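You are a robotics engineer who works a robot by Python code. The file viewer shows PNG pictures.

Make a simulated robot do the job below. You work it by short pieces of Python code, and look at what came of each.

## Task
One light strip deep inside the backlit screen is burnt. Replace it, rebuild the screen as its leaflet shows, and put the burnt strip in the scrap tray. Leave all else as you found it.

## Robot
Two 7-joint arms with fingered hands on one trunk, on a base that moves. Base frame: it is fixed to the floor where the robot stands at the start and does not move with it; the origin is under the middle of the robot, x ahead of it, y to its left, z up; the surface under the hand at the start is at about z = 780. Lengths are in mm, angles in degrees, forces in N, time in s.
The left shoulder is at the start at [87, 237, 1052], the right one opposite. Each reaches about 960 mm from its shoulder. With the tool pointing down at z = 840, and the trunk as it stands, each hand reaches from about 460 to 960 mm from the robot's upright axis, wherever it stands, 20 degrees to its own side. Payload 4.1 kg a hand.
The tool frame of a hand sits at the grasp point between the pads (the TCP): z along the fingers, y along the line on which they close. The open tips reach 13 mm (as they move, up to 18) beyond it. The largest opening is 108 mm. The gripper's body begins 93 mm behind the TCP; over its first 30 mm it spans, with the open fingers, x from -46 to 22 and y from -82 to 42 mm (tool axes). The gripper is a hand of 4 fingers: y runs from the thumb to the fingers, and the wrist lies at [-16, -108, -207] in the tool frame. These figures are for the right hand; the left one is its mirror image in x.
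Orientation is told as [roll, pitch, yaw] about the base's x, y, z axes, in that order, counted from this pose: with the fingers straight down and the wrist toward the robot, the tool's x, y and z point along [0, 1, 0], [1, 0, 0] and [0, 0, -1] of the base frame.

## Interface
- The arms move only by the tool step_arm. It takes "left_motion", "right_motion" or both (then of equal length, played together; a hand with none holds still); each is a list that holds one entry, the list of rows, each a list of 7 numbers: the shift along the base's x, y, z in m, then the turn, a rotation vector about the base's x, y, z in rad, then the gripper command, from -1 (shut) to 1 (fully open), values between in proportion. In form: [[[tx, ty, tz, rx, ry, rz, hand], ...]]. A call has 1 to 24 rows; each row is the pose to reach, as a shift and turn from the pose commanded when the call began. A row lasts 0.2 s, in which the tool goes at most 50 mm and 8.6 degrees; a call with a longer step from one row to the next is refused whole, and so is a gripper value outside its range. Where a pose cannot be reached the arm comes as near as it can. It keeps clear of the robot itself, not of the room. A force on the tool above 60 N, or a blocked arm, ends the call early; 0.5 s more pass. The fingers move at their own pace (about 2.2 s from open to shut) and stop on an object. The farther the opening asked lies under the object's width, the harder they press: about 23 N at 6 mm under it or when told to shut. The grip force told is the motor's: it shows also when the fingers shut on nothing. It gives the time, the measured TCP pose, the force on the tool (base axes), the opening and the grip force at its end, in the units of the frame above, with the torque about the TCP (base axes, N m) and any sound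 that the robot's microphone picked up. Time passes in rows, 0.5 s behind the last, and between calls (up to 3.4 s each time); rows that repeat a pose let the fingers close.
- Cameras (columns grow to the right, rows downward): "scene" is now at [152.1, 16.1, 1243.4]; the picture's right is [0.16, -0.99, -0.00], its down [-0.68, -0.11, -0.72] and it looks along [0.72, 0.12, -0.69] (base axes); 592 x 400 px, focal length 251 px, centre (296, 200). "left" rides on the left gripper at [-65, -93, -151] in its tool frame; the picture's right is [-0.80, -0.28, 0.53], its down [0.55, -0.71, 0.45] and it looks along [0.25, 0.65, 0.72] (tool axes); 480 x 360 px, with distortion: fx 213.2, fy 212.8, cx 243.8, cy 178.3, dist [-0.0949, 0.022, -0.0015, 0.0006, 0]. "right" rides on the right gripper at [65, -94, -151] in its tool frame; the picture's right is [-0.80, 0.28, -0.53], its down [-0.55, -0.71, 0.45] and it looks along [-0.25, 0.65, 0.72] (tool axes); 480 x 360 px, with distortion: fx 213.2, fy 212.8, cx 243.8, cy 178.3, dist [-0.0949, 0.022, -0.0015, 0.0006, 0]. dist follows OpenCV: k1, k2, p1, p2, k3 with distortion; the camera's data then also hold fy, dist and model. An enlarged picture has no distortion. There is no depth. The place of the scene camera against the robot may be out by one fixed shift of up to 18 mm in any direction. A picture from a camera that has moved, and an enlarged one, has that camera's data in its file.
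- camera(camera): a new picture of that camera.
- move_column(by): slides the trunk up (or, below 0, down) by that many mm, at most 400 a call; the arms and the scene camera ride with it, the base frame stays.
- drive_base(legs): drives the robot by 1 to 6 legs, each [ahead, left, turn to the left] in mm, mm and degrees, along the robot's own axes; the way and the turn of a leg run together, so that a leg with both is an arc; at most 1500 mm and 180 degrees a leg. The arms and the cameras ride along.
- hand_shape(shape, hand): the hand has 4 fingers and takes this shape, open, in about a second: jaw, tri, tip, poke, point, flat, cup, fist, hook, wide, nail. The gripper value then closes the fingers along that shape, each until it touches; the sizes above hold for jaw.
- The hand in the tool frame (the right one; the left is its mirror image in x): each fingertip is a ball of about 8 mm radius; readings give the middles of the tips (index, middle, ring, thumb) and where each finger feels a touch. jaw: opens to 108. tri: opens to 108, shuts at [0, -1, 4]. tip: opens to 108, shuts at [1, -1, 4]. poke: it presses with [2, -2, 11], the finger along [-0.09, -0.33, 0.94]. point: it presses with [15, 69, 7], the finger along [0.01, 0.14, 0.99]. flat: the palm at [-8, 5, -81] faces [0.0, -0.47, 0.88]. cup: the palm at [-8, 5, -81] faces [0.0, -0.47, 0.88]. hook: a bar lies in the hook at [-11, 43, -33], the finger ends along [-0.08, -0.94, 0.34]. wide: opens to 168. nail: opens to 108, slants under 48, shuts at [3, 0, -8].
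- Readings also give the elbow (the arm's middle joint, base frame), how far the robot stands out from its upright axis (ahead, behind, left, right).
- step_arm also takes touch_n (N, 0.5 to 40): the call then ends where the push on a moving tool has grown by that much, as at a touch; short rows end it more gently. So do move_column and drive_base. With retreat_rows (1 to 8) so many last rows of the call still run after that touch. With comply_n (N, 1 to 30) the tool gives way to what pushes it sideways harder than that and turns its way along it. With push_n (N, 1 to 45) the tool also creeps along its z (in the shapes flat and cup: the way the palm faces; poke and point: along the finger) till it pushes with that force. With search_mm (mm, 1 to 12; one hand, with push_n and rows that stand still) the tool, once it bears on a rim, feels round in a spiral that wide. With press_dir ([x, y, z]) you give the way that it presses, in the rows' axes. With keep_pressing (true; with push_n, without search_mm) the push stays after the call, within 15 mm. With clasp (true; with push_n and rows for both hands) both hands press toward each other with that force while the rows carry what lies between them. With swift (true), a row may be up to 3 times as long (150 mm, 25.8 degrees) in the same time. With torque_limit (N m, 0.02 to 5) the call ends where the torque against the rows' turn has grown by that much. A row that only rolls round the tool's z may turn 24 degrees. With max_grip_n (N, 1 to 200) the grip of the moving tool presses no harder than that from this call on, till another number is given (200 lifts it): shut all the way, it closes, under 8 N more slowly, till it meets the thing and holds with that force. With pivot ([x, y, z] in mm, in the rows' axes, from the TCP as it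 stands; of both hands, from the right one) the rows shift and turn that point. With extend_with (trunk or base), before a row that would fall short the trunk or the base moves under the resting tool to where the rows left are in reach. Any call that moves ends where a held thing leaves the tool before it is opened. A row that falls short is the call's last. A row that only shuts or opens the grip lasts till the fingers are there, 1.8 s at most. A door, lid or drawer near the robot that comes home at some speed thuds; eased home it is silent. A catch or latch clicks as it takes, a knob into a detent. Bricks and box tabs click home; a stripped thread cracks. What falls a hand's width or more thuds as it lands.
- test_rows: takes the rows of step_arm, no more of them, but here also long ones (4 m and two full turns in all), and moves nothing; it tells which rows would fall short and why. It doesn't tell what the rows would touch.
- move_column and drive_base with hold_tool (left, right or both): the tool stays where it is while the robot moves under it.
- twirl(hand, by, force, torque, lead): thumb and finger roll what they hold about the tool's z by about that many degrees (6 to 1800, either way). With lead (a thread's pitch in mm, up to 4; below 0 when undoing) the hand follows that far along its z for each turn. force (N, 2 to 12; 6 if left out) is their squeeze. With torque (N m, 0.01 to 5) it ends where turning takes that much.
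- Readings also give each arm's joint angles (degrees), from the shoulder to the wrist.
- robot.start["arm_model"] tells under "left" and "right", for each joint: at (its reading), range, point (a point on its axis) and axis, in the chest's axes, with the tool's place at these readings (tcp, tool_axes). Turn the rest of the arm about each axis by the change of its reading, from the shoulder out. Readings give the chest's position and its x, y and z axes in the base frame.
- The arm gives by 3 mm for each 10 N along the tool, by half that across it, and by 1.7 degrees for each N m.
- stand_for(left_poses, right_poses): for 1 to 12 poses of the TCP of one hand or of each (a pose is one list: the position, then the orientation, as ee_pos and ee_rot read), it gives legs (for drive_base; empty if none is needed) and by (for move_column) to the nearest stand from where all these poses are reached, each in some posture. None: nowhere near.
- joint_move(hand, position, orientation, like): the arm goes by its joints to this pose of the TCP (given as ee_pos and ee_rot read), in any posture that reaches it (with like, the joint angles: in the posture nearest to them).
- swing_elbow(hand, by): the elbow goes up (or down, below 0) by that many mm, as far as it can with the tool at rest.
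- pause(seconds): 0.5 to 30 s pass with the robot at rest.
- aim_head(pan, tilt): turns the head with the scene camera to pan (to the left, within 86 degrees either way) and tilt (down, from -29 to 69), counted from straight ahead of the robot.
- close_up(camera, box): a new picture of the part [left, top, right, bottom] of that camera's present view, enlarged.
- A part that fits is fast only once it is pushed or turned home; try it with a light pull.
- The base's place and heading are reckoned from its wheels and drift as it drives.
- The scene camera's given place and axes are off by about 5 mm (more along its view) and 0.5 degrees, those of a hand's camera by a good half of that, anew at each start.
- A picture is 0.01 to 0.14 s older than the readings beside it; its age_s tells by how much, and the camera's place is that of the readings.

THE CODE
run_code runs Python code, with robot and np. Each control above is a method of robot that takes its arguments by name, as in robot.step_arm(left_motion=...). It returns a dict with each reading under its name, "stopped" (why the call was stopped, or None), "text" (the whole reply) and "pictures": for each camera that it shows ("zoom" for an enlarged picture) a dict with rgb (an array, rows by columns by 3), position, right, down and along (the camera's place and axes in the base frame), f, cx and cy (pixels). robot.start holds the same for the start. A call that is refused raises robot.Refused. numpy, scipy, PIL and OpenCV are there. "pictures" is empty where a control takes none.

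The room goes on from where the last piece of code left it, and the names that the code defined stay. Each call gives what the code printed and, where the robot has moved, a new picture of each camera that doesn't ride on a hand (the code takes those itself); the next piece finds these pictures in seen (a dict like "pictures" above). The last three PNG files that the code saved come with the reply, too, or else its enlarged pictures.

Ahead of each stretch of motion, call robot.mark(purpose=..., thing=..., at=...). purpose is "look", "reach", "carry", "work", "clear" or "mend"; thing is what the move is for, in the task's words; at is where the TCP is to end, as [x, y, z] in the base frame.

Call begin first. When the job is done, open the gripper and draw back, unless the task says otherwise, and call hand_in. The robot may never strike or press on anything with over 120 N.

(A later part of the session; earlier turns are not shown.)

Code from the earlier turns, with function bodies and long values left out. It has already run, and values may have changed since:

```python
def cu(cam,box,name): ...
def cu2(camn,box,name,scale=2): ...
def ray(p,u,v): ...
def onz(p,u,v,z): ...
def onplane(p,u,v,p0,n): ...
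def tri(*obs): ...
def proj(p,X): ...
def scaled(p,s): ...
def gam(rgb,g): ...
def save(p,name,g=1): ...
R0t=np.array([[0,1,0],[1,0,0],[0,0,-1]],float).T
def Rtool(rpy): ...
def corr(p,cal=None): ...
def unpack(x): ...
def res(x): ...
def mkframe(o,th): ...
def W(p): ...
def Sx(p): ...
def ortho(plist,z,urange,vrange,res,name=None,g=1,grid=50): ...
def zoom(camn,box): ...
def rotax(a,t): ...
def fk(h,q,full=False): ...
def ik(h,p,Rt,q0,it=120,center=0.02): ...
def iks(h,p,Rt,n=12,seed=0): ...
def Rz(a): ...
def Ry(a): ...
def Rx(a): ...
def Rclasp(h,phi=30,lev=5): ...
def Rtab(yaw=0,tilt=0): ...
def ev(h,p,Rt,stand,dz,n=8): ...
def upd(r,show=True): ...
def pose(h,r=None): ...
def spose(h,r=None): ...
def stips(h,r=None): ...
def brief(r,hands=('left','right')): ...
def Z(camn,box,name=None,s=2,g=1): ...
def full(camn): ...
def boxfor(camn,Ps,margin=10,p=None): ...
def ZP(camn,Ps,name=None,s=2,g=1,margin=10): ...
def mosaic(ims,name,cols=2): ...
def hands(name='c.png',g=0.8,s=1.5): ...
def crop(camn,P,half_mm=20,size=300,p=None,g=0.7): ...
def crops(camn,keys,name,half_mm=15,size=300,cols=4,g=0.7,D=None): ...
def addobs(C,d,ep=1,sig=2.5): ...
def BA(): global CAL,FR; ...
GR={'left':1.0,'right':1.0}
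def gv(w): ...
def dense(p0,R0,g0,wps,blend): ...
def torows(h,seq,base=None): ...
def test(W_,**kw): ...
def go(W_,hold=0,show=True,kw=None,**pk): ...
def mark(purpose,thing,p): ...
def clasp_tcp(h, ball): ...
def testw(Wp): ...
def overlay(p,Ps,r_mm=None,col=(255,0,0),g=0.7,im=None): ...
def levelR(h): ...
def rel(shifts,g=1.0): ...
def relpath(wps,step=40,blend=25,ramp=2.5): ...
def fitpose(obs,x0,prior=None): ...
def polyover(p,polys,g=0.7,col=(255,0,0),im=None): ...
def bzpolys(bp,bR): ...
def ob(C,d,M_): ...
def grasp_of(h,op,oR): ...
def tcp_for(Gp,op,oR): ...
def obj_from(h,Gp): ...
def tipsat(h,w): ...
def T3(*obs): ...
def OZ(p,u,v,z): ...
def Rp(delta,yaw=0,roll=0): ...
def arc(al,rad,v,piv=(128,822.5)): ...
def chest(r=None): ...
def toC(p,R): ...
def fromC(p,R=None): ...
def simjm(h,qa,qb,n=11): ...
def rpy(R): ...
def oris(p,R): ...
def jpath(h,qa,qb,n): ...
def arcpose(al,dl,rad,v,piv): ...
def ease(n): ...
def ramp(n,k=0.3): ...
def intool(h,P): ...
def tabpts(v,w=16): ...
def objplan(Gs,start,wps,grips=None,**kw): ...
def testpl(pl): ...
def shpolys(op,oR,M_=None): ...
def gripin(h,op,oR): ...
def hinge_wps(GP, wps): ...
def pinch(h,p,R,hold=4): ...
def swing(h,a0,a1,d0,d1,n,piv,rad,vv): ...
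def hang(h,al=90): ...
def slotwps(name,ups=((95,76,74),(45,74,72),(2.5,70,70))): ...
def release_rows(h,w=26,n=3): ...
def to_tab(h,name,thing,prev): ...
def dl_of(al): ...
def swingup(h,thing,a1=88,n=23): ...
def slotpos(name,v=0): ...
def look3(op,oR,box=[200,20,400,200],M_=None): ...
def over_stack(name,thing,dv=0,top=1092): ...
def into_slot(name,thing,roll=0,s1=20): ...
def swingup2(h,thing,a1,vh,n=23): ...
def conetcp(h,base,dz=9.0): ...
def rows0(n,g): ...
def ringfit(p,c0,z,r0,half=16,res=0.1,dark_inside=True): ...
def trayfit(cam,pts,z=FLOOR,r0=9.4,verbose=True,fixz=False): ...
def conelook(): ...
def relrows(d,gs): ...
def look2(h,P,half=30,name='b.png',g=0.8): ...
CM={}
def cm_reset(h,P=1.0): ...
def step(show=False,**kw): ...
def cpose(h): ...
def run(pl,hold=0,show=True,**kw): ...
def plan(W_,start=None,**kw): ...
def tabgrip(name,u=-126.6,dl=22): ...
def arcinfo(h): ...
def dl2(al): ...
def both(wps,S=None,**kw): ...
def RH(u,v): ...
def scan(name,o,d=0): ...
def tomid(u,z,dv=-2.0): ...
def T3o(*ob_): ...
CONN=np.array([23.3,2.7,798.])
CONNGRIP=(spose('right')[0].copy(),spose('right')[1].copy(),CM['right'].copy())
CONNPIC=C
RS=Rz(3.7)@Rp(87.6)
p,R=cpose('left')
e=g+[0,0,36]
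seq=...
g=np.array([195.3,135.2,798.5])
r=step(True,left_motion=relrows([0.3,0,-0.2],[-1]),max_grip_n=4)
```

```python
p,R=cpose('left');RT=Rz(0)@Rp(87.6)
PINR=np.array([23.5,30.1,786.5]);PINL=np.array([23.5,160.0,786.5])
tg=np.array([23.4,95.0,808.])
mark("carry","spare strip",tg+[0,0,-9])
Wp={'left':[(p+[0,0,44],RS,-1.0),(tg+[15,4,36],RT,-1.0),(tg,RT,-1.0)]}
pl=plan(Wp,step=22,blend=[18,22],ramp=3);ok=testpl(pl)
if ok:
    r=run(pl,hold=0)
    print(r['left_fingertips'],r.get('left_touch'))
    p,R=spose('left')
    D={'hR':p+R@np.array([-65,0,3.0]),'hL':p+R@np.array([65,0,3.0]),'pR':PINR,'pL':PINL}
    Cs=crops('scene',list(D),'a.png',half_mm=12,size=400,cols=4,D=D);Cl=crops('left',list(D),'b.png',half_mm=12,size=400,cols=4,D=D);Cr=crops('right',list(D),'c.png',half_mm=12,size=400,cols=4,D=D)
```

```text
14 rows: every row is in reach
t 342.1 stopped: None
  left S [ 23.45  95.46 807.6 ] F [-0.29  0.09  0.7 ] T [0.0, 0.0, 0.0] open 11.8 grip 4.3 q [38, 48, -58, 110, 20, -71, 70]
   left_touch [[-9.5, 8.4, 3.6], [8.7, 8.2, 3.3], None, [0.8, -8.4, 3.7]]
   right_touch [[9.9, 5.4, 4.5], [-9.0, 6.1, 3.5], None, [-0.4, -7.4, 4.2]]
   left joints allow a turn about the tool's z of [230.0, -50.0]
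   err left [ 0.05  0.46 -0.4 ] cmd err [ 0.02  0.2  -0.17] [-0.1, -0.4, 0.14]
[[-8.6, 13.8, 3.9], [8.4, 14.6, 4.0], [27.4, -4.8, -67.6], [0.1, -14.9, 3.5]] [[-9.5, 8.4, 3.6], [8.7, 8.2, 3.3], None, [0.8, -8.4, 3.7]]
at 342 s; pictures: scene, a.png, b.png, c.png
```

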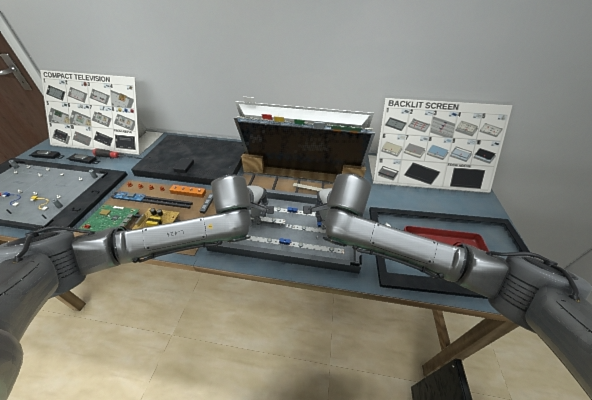

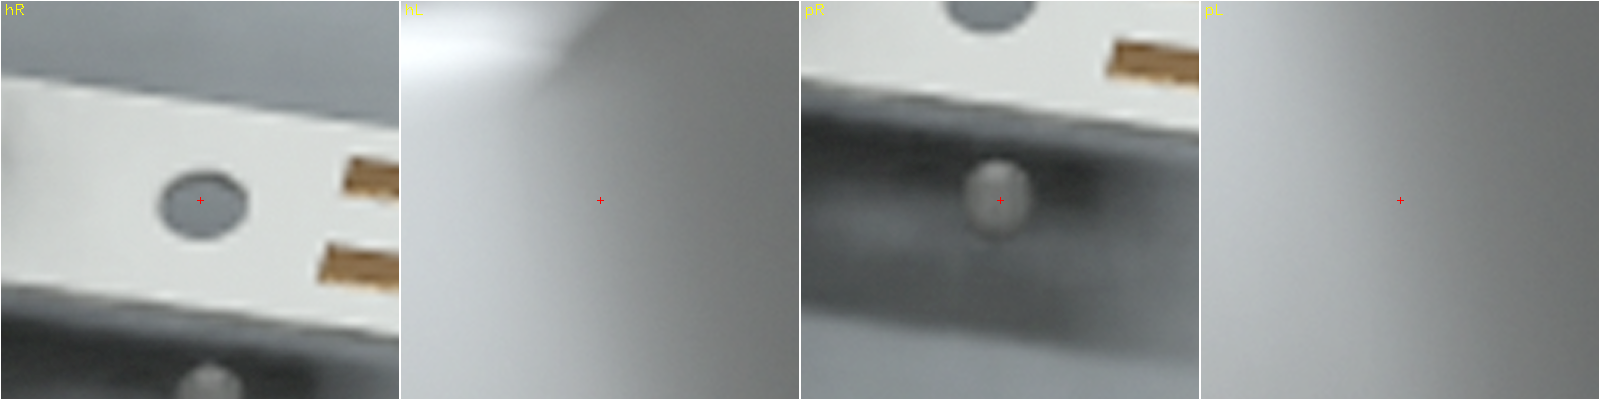

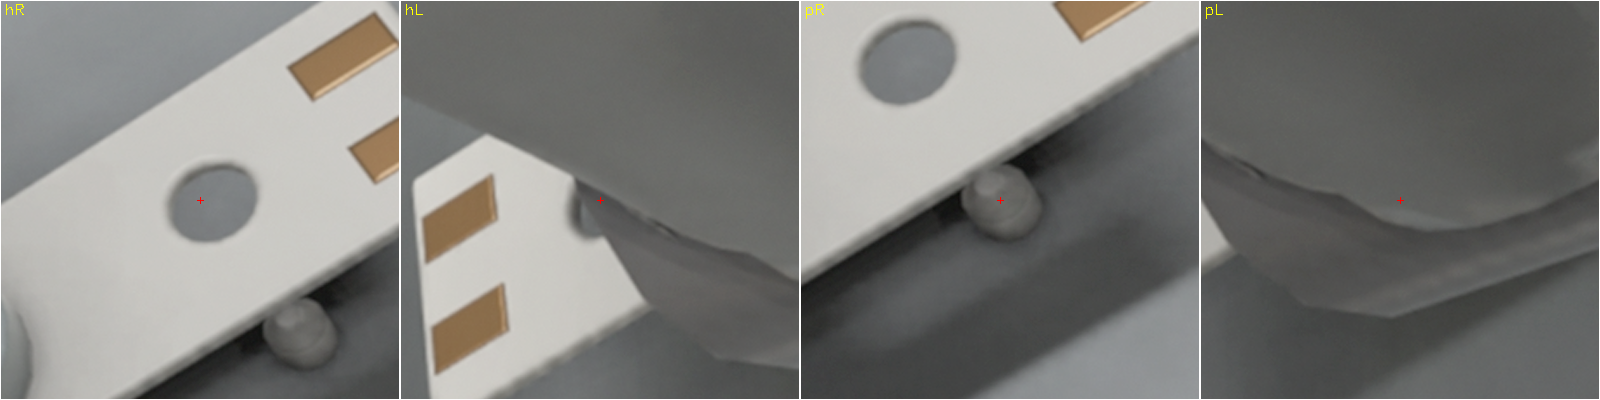

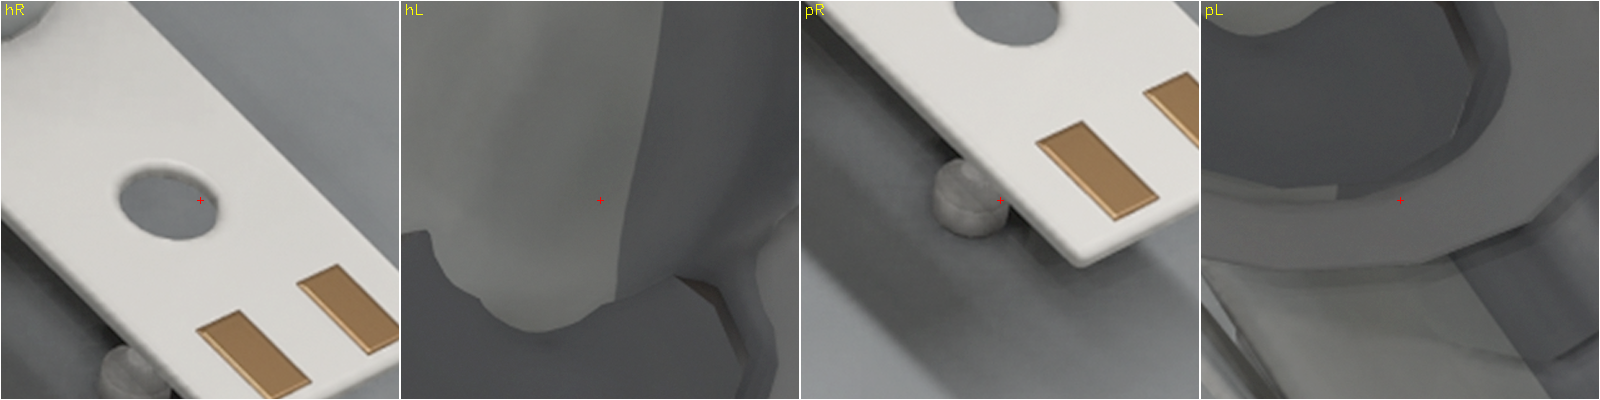

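```python
print(D)
pin_off={'s':np.array([996-1000,200-200]),'l':np.array([1002-1000,202-200]),'r':np.array([972-1000,199-200])}
hR=T3((Cs['hR'],203-pin_off['s'][0],205-pin_off['s'][1]),(Cl['hR'],210-pin_off['l'][0],199-pin_off['l'][1]),(Cr['hR'],169-pin_off['r'][0],200-pin_off['r'][1]));print('hole R rel. to pin frame',hR)
zt=hR[0][2]
oL=ortho([Cl['hL']],zt,(5,45),(140,185),0.06,None,g=0.7,grid=5);oR_=ortho([Cl['hR']],zt,(5,45),(5,50),0.06,None,g=0.7,grid=5);mosaic([oL,oR_],'a.png')
oo=ortho([zoom('left',[230,100,400,230])],zt,(0,50),(5,105),0.08,'b.png',g=0.7,grid=10)
```

```text
{'hR': array([ 23.76,  30.46, 804.72]), 'hL': array([ 23.45, 160.45, 804.49]), 'pR': array([ 23.5,  30.1, 786.5]), 'pL': array([ 23.5, 160. , 786.5])}
hole R rel. to pin frame (array([ 23.03,  29.95, 805.44]), [0.2, 0.1, 0.1])
at 342 s; pictures: a.png, b.png
```

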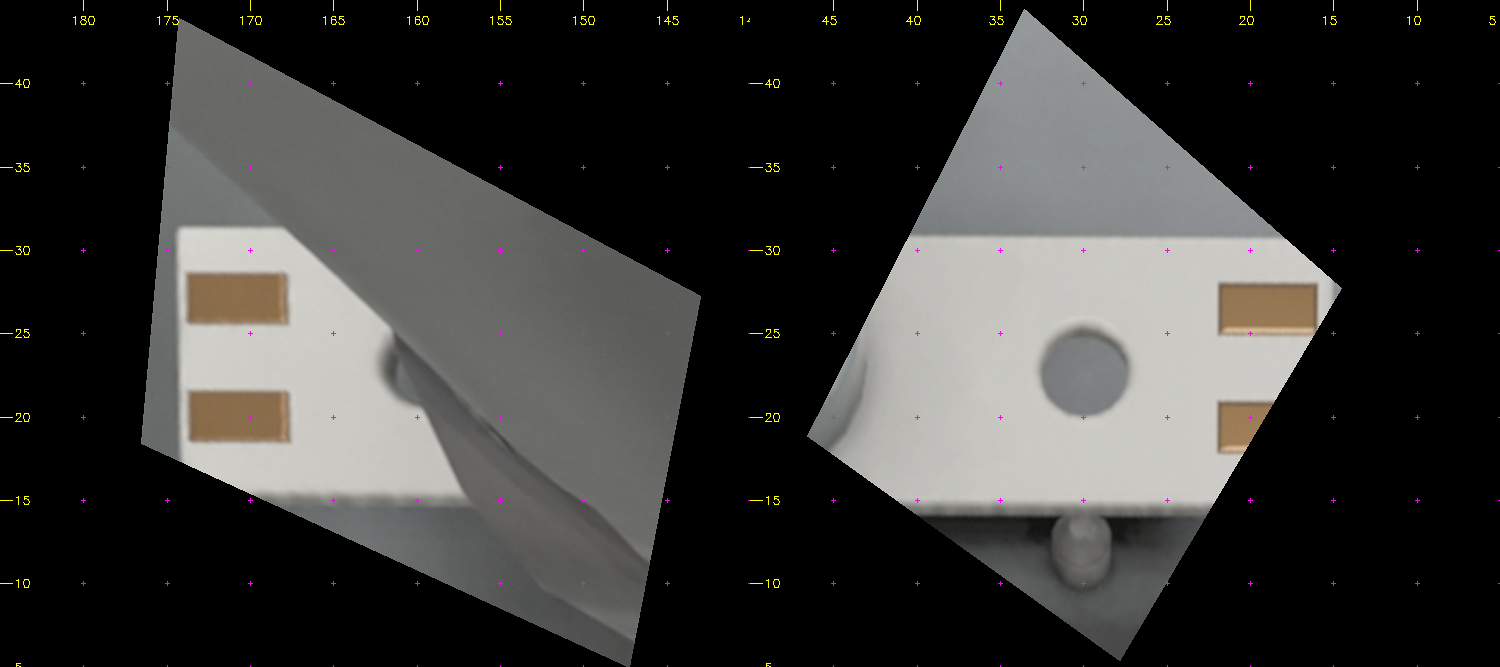

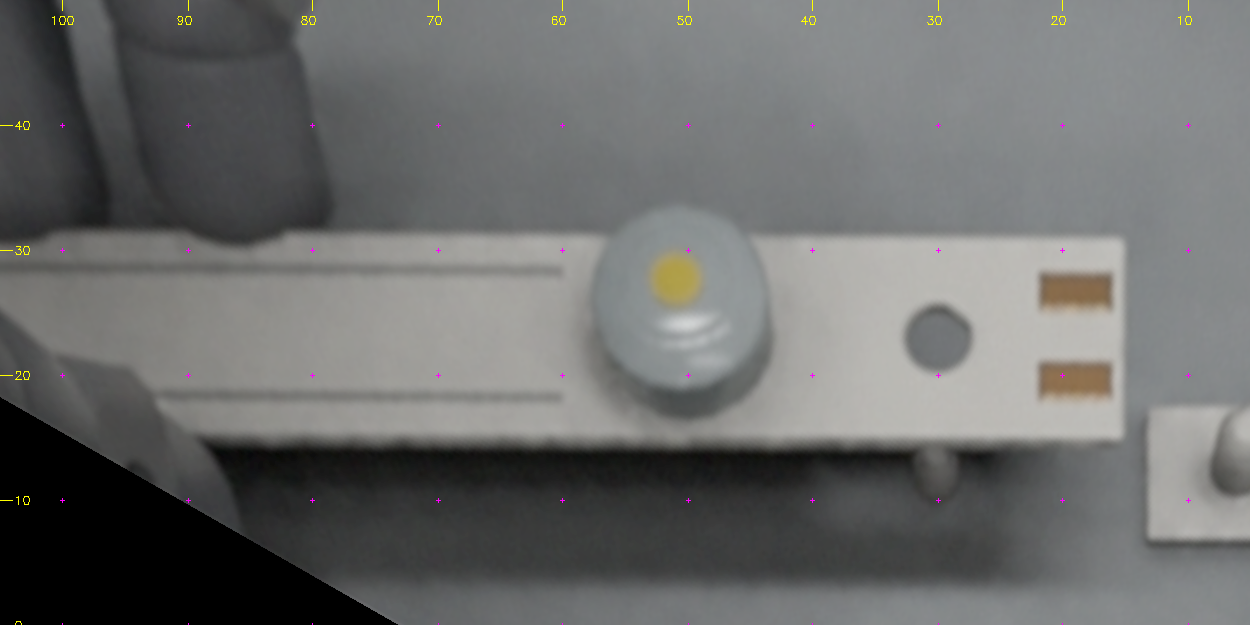

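```python
c0=CM['left'].copy();m0=spose('left')[0].copy();want=m0+[0.3,0.2,0];want[2]=798.9
r=run({'left':[(np.r_[want[:2],z],spose('left')[1],-1.0) for z in (805,802,799.8,798.9)]})
print(r['left_fingertips'],r.get('left_touch'))
p,R=spose('left')
D={'hR':p+R@np.array([-65.4,-0.7,2.3]),'hL':p+R@np.array([75,0,2.3]),'pR':PINR}
Cs=crops('scene',list(D),'a.png',half_mm=12,size=400,cols=3,D=D);Cl=crops('left',list(D),'b.png',half_mm=12,size=400,cols=3,D=D);Cr=crops('right',list(D),'c.png',half_mm=12,size=400,cols=3,D=D);print(D)
```

```text
t 343.4 stopped: None
  left S [ 23.73  96.63 798.  ] F [-0.53 -0.35 -0.4 ] T [0.04, -0.01, -0.02] open 11.8 grip 3.8 q [37, 48, -58, 109, 19, -70, 70]
   left_touch [[-9.2, 8.1, 4.0], [8.9, 7.2, 4.0], None, [-0.3, -7.3, 4.2]]
   right_touch [[10.2, 5.0, 4.7], [-9.4, 5.1, 3.3], None, [0.1, -7.2, 4.5]]
   left joints allow a turn about the tool's z of [230.0, -50.0]
   err left [-0.03  0.97 -0.9 ] cmd err [-0.01  0.3  -0.28] [-0.0, 0.1, 0.0]
[[-8.6, 13.8, 3.9], [8.4, 14.6, 4.0], [27.4, -4.8, -67.6], [0.1, -14.9, 3.5]] [[-9.2, 8.1, 4.0], [8.9, 7.2, 4.0], None, [-0.3, -7.3, 4.2]]
{'hR': array([ 23.29,  31.23, 795.78]), 'hL': array([ 23.66, 171.63, 795.57]), 'pR': array([ 23.5,  30.1, 786.5])}
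at 343 s; pictures: scene, a.png, b.png, c.png
```

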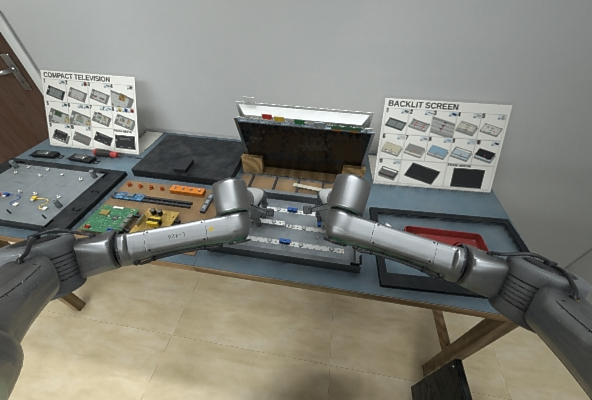

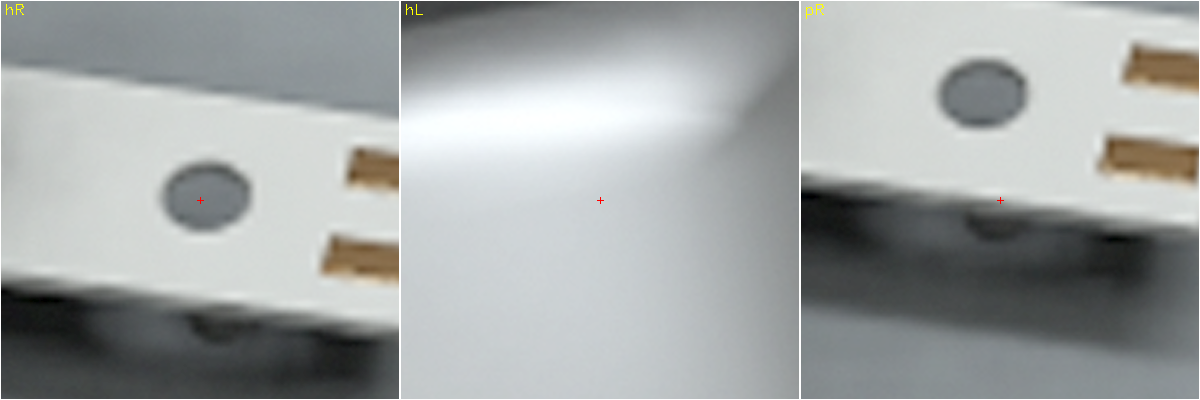

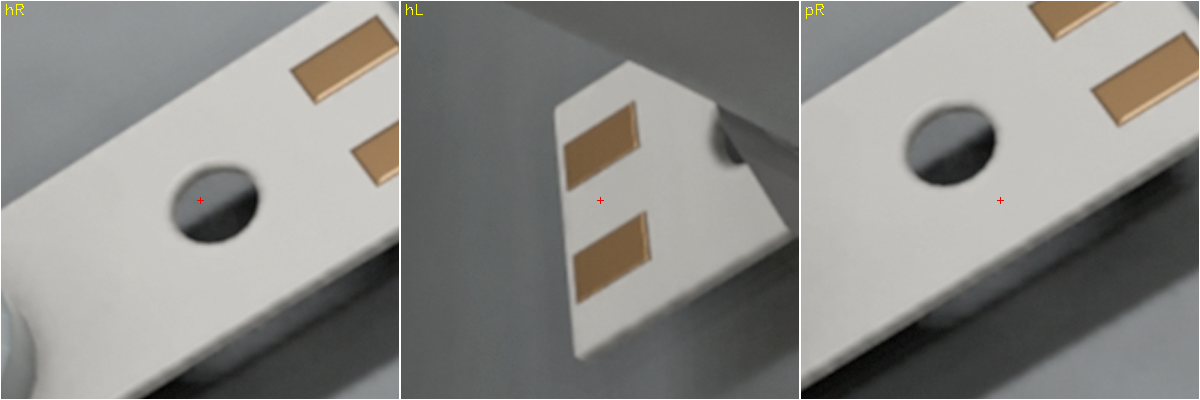

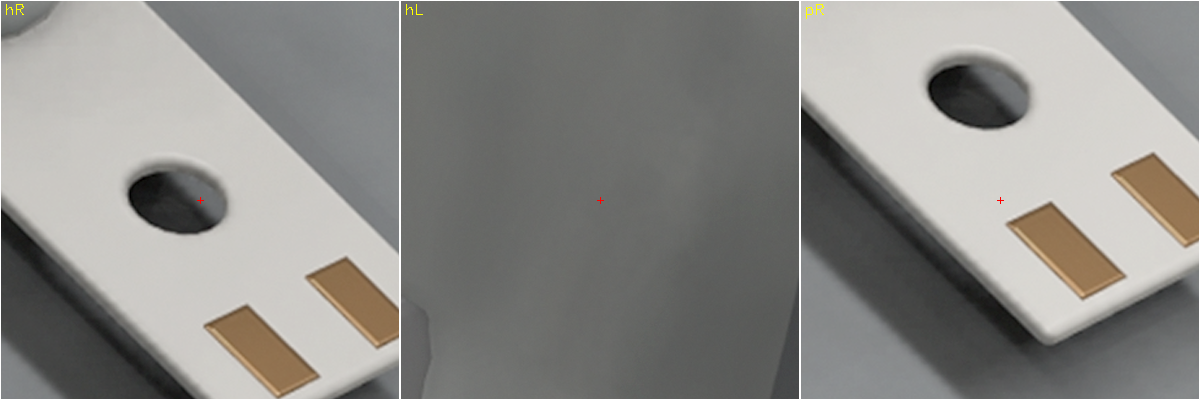

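```python
hR=T3((Cs['hR'],206+4,196),(Cr['hR'],179+28,196+1));print(hR)
hR=T3((Cs['hR'],206+4,196),(Cl['hR'],213-2,201-2),(Cr['hR'],179+28,196+1));print(hR)
print(OZ(Cl['hL'],(602+612)/2-400,(146+257)/2,795.9),OZ(Cl['hR'],213,201,795.9))
```

```text
(array([ 23.06,  30.6 , 796.74]), [0.1, 0.1])
(array([ 22.88,  30.63, 796.62]), [0.1, 0.4, 0.3])
[ 23.08 170.78 795.9 ] [ 22.66  30.64 795.9 ]
at 343 s; pictures: none, as the robot has not moved
```

```python
r=step(True,left_motion=rows0(2,gv(21)));print(r['left_fingertips'],r.get('left_touch'))
D={'pR':PINR,'pL':PINL+[0,6,0],'mid':np.array([23.5,80,786.3])}
Cs=crops('scene',list(D),'a.png',half_mm=18,size=500,cols=3,D=D);Cl=crops('left',list(D),'b.png',half_mm=18,size=500,cols=3,D=D);Cr=crops('right',list(D),'c.png',half_mm=18,size=500,cols=3,D=D)
```

```text
t 345.1 stopped: None
  left S [ 23.82  96.6  798.2 ] F [ 0.99 -0.53 -0.6 ] T [-0.03, 0.01, 0.04] open 19.6 grip 0.1 q [37, 48, -58, 109, 19, -70, 70]
  right S [  17.39 -100.42  831.1 ] F [ 0.51 -0.37 -0.5 ] T [0.0, -0.02, 0.03] open 5.9 grip 11.1 q [52, 27, -66, 102, 24, -77, 67]
   left_mean force [-0.1, -0.05, -0.11]
   right_mean force [-0.05, -0.03, -0.16]
   right_touch [[10.0, 4.9, 4.0], [-9.4, 6.1, 3.9], None, [0.0, -7.2, 3.8]]
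   left joints allow a turn about the tool's z of [230.0, -50.0]
[[-9.6, 17.7, 4.1], [8.9, 17.9, 3.3], [27.5, -7.0, -60.0], [1.1, -19.6, 3.9]] None
at 345 s; pictures: scene, a.png, b.png, c.png
```

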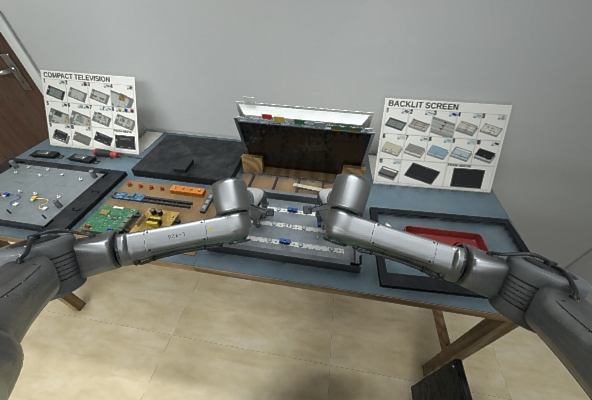

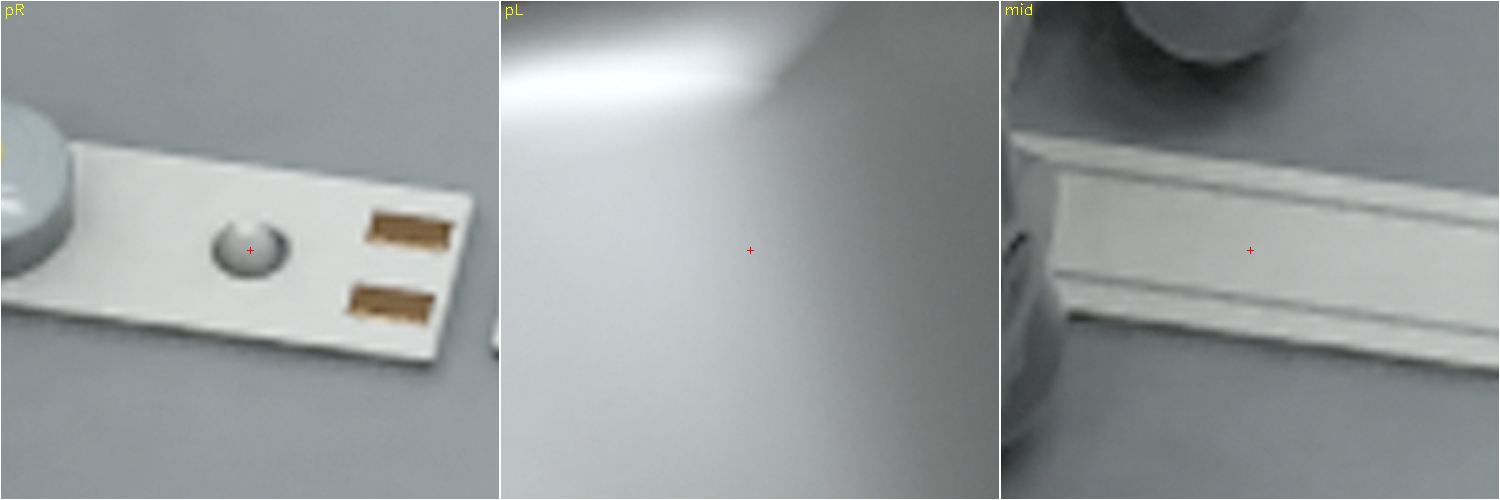

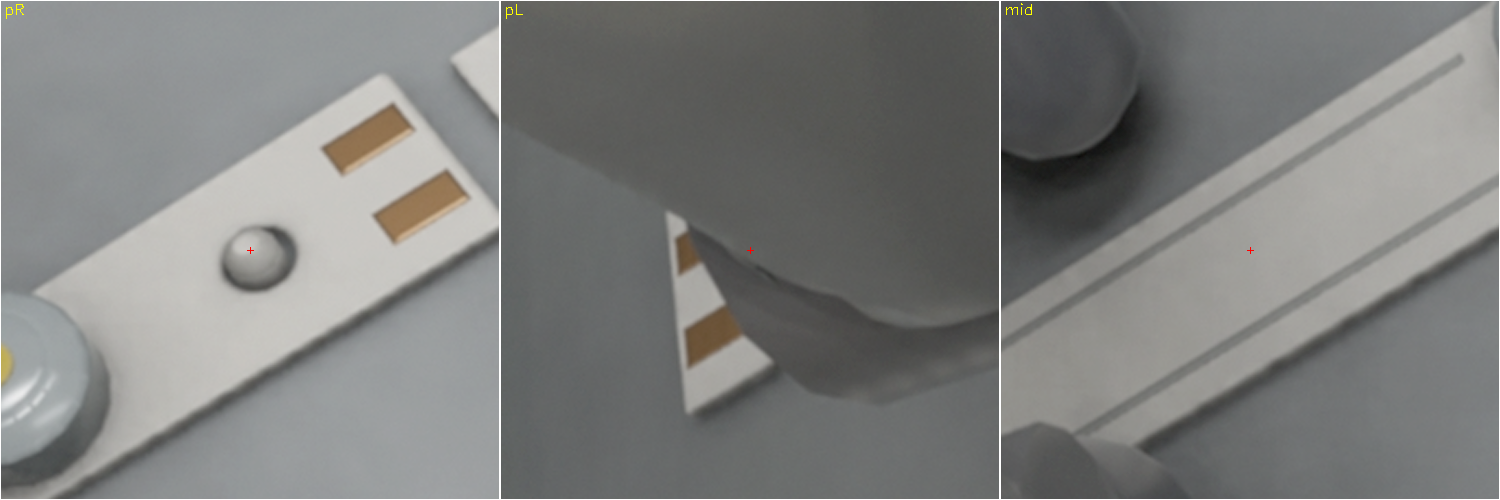

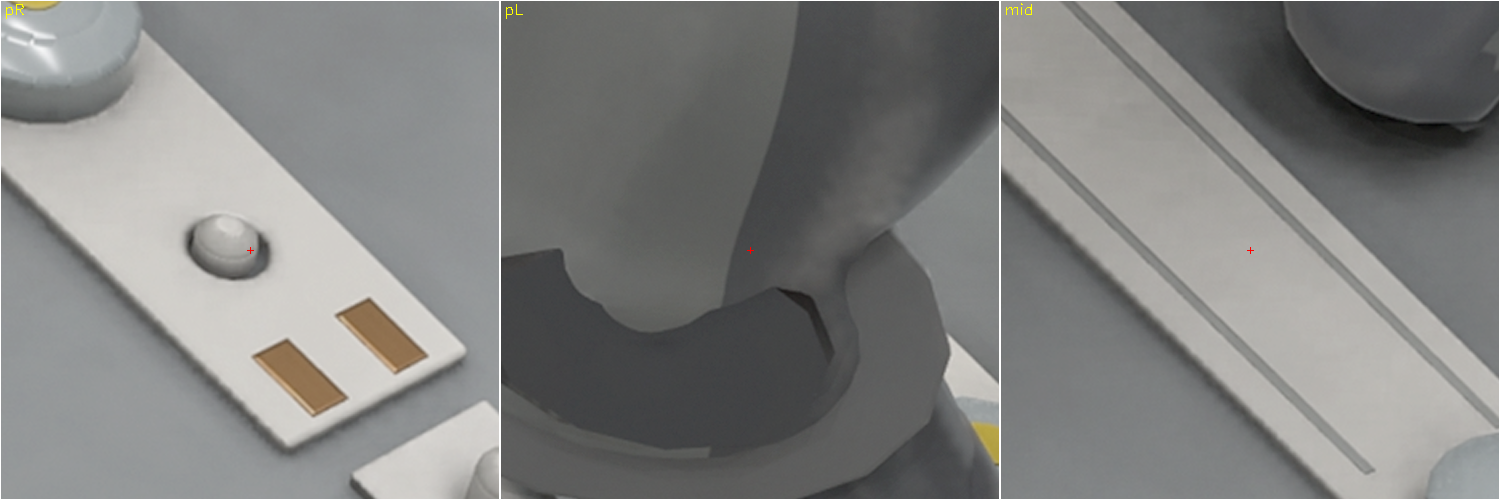

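```python
RPp=Rp(97);q=np.array([14.5,95.5,802.5])
mark("work","spare strip",q)
p,R=cpose('left')
r=run({'left':[(p+[0,0,4],R,gv(10)),(p+[-3,-0.5,7],Rp(91),-1.0),(p+[-7,-1,7],Rp(95),-1.0),(q+[0,0,1],RPp,-1.0),(q,RPp,-1.0)]})
print(stips('left')[[0,1,3]])
if not r['stopped']:
    r=step(True,left_motion=rows0(5,-1.0),push_n=7);print(r.get('left_touch'),stips('left')[[0,1,3]])
    C2=look2('left',[23.5,90,790],40,name='c.png',g=0.7)
```

```text
t 346.6 stopped: None
  left S [ 15.51  95.92 804.2 ] F [-0.07  0.76 -0.3 ] T [-0.03, -0.01, 0.01] open 0.0 grip 4.1 q [42, 48, -58, 108, 33, -75, 66]
   right_touch [[10.4, 4.8, 4.1], [-8.7, 5.7, 3.7], None, [-0.5, -6.8, 2.5]]
   left joints allow a turn about the tool's z of [210.0, -110.0]
   err left [1.01 0.42 1.7 ] cmd err [0.28 0.12 0.47] [0.4, 0.1, -0.31]
[[ 19.89  86.23 798.44]
 [ 18.34 104.53 799.88]
 [ 10.54  93.66 802.38]]
t 348.1 stopped: None
  left S [ 15.77  95.41 798.5 ] F [1.16 0.68 7.7 ] T [-0.02, -0.06, 0.01] open 0.0 grip 4.6 q [41, 47, -58, 108, 32, -75, 66]
  right S [  17.24 -100.58  831.  ] F [-0.28 -0.22  0.6 ] T [0.05, 0.02, 0.01] open 7.5 grip 10.8 q [52, 27, -66, 102, 24, -77, 67]
   left_mean force [1.07, 0.49, 5.22]
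   left_touch [[-5.7, 5.8, 10.5], None, None, None]
   right_mean force [-0.02, -0.08, -0.03]
   right_touch [[10.7, 4.7, 3.7], [-8.9, 5.0, 3.3], None, [0.3, -6.8, 2.8]]
   left joints allow a turn about the tool's z of [210.0, -110.0]
[[-5.7, 5.8, 10.5], None, None, None] [[ 19.16  85.02 792.61]
 [ 18.59 104.02 794.16]
 [ 10.81  93.14 796.67]]
at 348 s; pictures: scene, c.png
```

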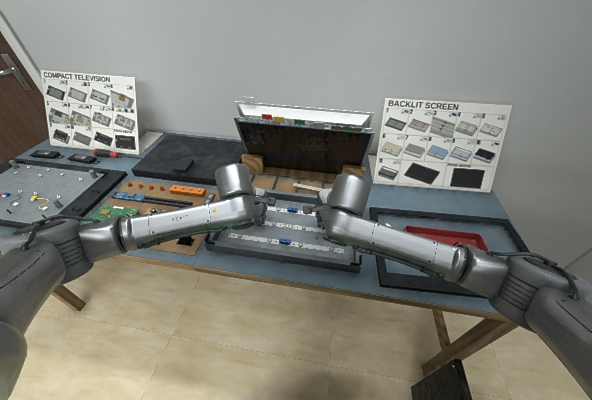

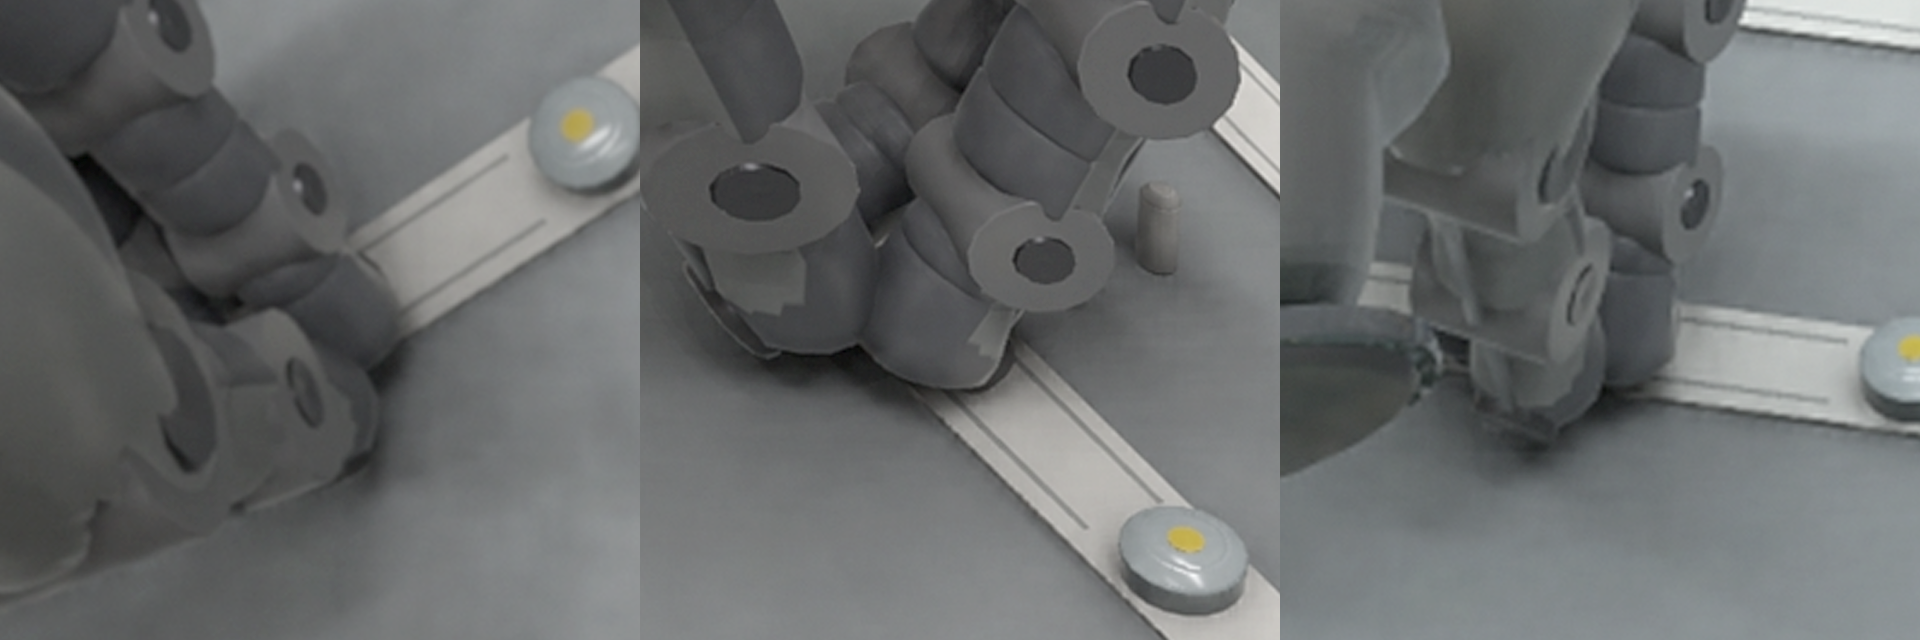

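```python
pl_,Rl_=cpose('left');pr_,Rr_=cpose('right')
hc=np.array([24.4,3.3,810.])
mark("carry","middle connector",hc+[0,0,-10])
Wp={'left':[(pl_+[0,10,38],Rp(92),gv(10)),(np.array([10,205,860.]),Rz(-8)@Rp(88),gv(24)),(np.array([10,212,862.]),Rz(-8)@Rp(88),gv(24))],
    'right':[(pr_+[0,8,0],Rr_,-1.0),(hc+[0,-6,18],R0t,-1.0),(hc,R0t,-1.0)]}
pl=plan(Wp,step=22,blend=15,ramp=2.5);ok=testpl(pl)
if ok:
    r=run(pl,hold=0);print(r['right_fingertips'],r.get('right_touch'))
    C=look2('right',CONN+[0,0,2],35,name='b.png');a_=ZP('scene',[[0,10,786],[45,180,786],[0,180,786]],'a.png',2,g=0.8)
    ims=[gam(CONNPIC[c]['rgb'],0.8) for c in('left','right')]+[gam(crop('left',PINL,20,640)['rgb'],0.7)];mosaic(ims,'c.png',3)
```

```text
10 rows: every row is in reach
t 351.3 stopped: None
  left S [  9.03 212.42 859.4 ] F [-0.06 -0.19 -0.2 ] T [0.01, 0.01, -0.01] open 21.7 grip 0.1 q [35, 66, -50, 116, 36, -58, 55]
  right S [ 25.21   3.07 810.2 ] F [-0.6   0.41  0.4 ] T [-0.01, 0.01, -0.02] open 7.6 grip 11.1 q [56, 9, -69, 84, 18, -85, 81]
   right_touch [[9.8, 4.4, 3.4], [-10.2, 5.4, 4.2], None, [0.2, -6.7, 3.4]]
   left joints allow a turn about the tool's z of [210.0, -120.0]
   right joints allow a turn about the tool's z of [70.0, -130.0]
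   err left [-0.97  0.42 -2.6 ] cmd err [-0.58  0.25 -1.55] [0.14, 0.28, 0.14]
   err right [ 0.81 -0.23  0.2 ] cmd err [ 0.38 -0.11  0.09] [0.1, -0.2, 0.04]
[[9.8, 10.4, 3.7], [-9.8, 10.9, 3.7], [-26.7, -4.7, -71.5], [0.1, -12.9, 3.6]] [[9.8, 4.4, 3.4], [-10.2, 5.4, 4.2], None, [0.2, -6.7, 3.4]]
at 351 s; pictures: scene, b.png, a.png, c.png
```

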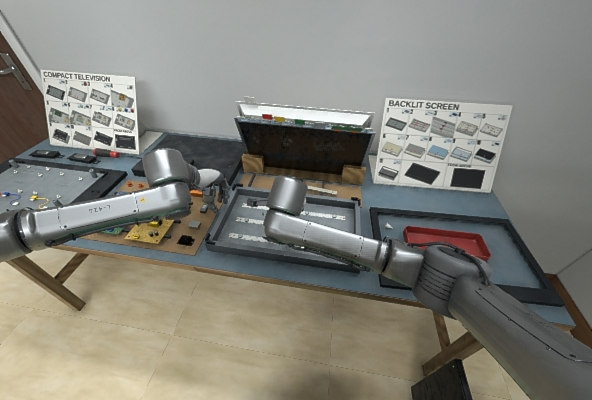

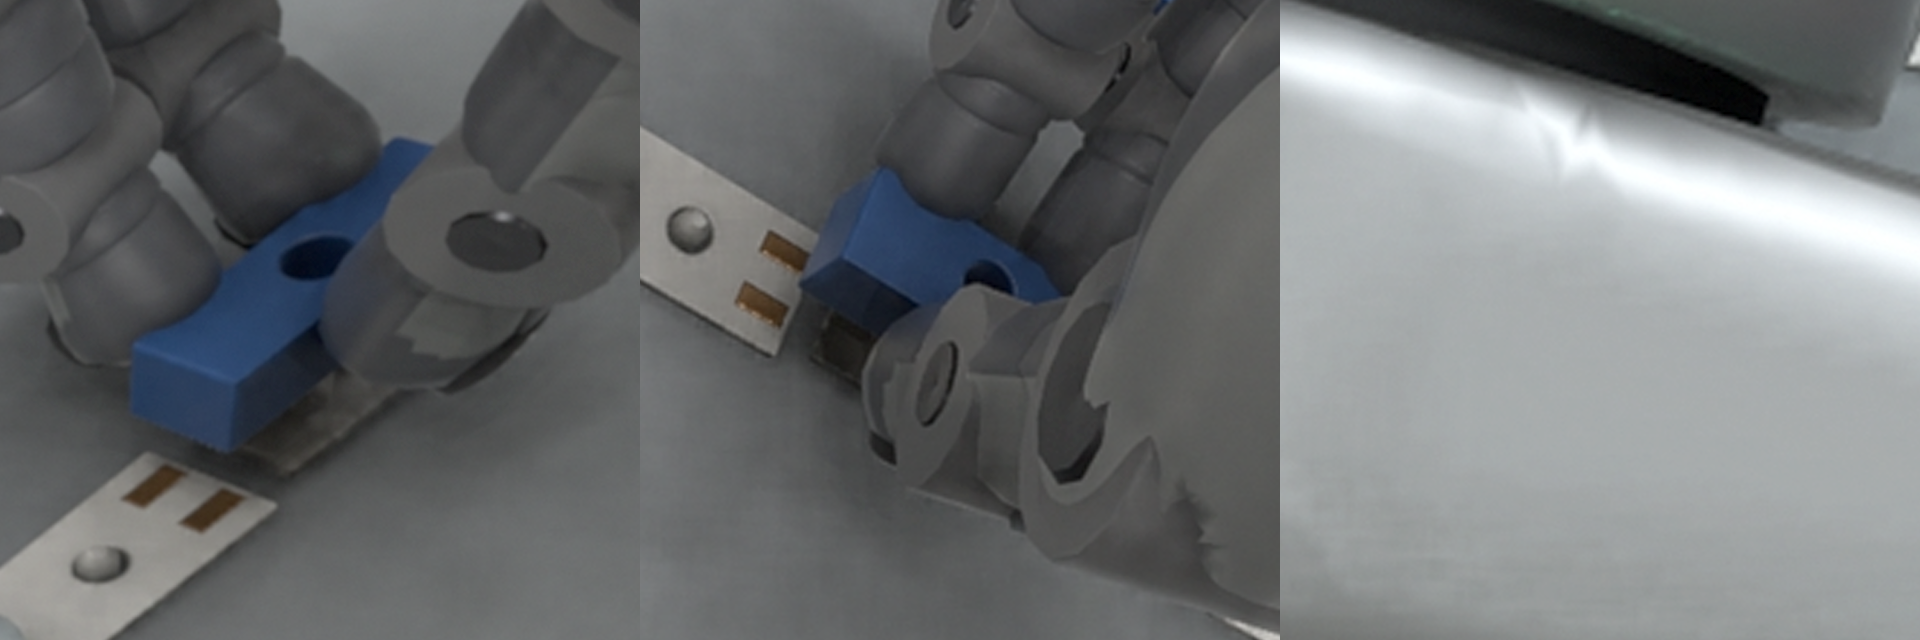

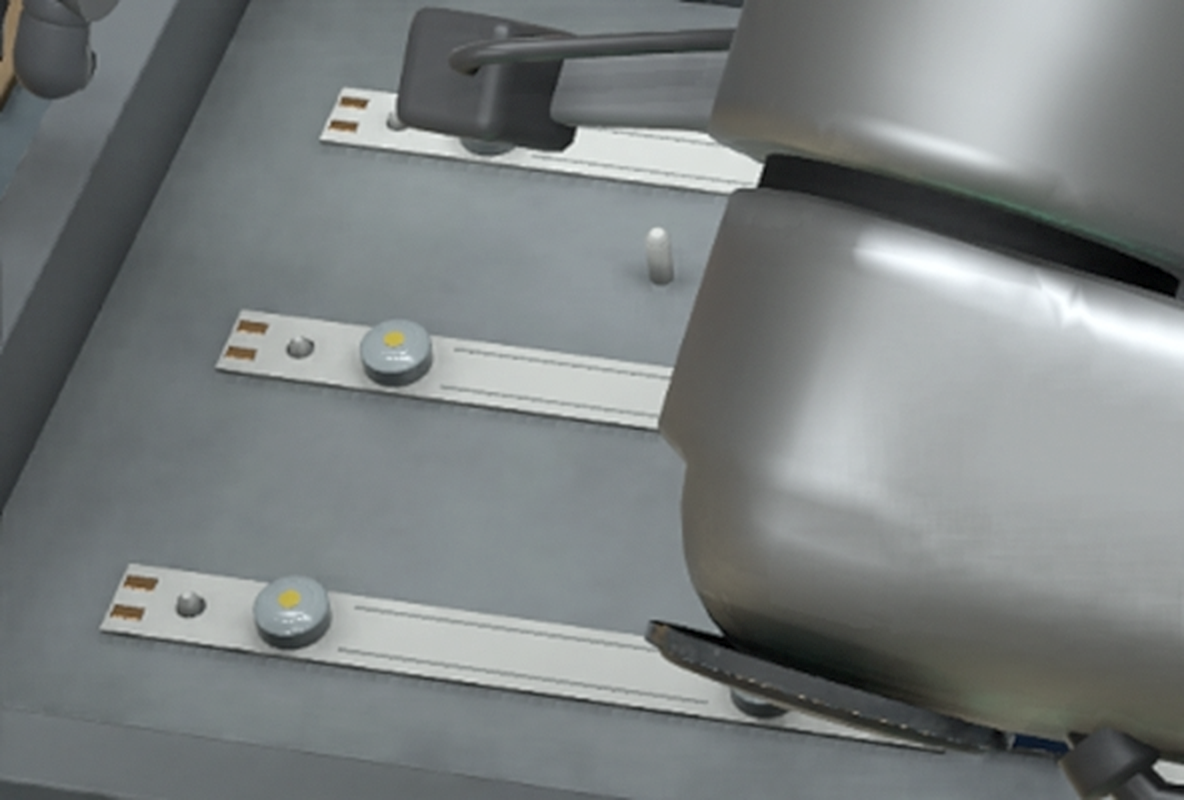

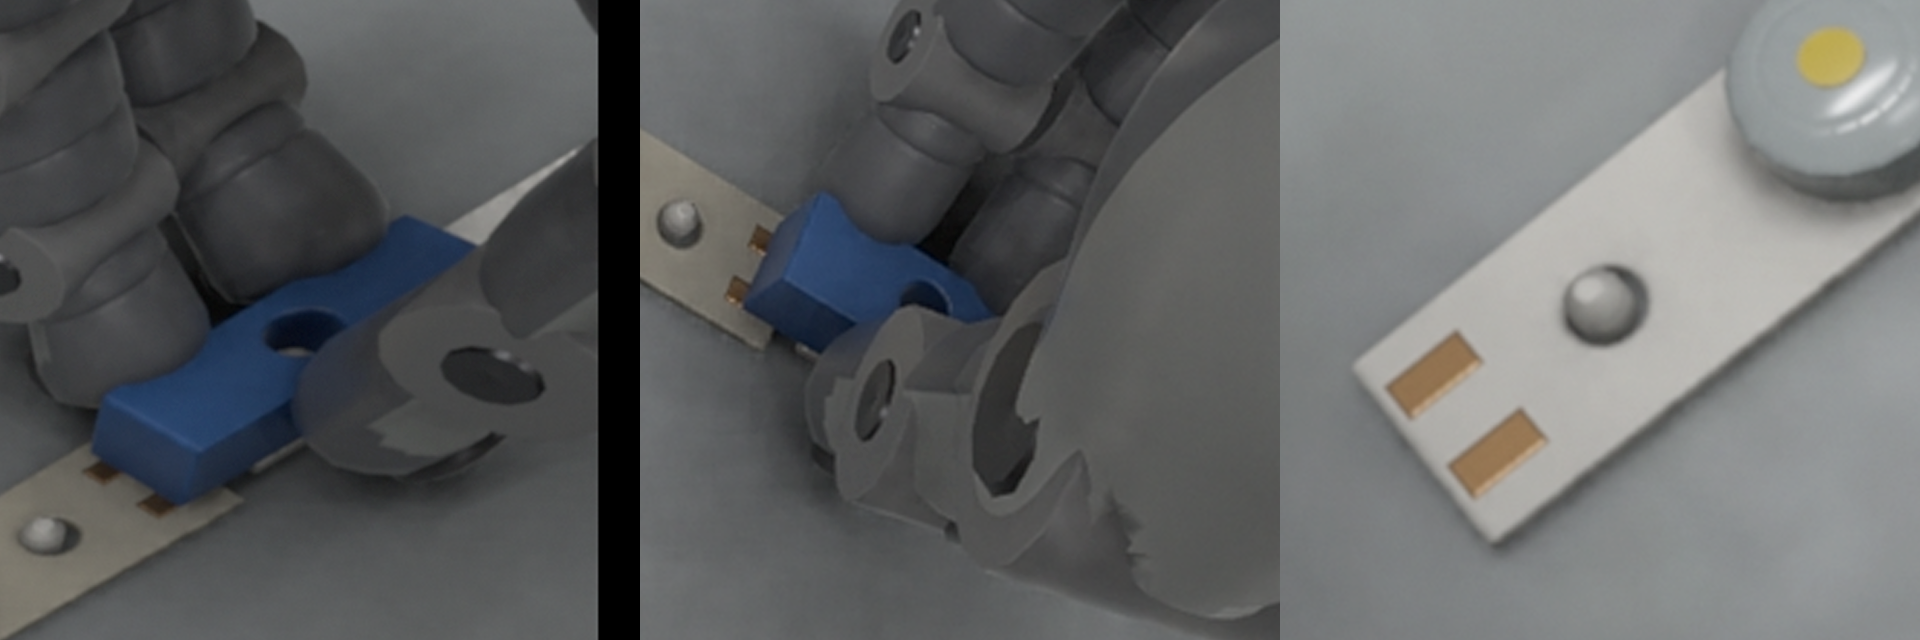

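```python
p0,R0=CONNGRIP[:2];p1,R1=spose('right')
for nm,px0,px1 in (('near-left top',(785,282),(843,258)),('far-left top',(823,195),(880,169)),('hole',(925,300),(988,280))):
    a0=OZ(CONNPIC['right'],px0[0]-640,px0[1],798);a1=OZ(C['right'],px1[0]-640,px1[1],798+p1[2]-p0[2]);print(nm,(a0-p0)@R0,(a1-p1)@R1)
a0=OZ(CONNPIC['right'],680-640,224,786.3);a1=OZ(C['right'],690-640,230,786.3);print('strip pin seen then/now',a0,a1)
a0=OZ(CONNPIC['left'],200,450,798)-OZ(CONNPIC['left'],48,535,786.3);a1=OZ(C['left'],237,380,808.5)-OZ(C['left'],100,563,786.3);print('left cam corner-pin',a0,a1)
print(p0,p1,CM['right'])
```

```text
near-left top [19.03 -7.34  1.65] [17.25 -7.51  1.7 ]
far-left top [18.99  4.11  1.67] [17.39  3.66  1.74]
hole [ 3.45 -0.38  1.69] [ 1.58 -0.89  1.7 ]
strip pin seen then/now [ 23.19  32.47 786.3 ] [ 23.12  31.2  786.3 ]
left cam corner-pin [ -5.63 -10.04  11.7 ] [ -5.42 -10.78  22.2 ]
[ 24.7    3.13 799.7 ] [ 25.21   3.07 810.2 ] [ 24.78   3.19 810.09]
at 351 s; pictures: none, as the robot has not moved
```

```python
q=np.array([24.8,3.7]);R_=CONNGRIP[1]
r=run({'right':[(np.r_[q,z],R_,-1.0) for z in (807,804.5,802.3,800.5)]},touch_n=5)
print(r.get('right_touch'))
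C=look2('right',CONN+[0,0,2],35,name='b.png')
```

```text
t 352.6 stopped: None
  right S [ 24.73   3.54 800.4 ] F [ 0.1  -0.98  0.9 ] T [-0.03, -0.01, 0.0] open 7.5 grip 10.7 q [55, 8, -69, 83, 17, -84, 81]
   right_touch [[10.0, 5.8, 3.5], [-9.0, 5.0, 4.0], None, [-0.5, -7.0, 3.0]]
   right joints allow a turn about the tool's z of [60.0, -120.0]
   err right [-0.07 -0.16 -0.1 ] cmd err [-0.02 -0.05 -0.03] [0.2, -0.1, 0.0]
[[10.0, 5.8, 3.5], [-9.0, 5.0, 4.0], None, [-0.5, -7.0, 3.0]]
at 353 s; pictures: scene, b.png
```

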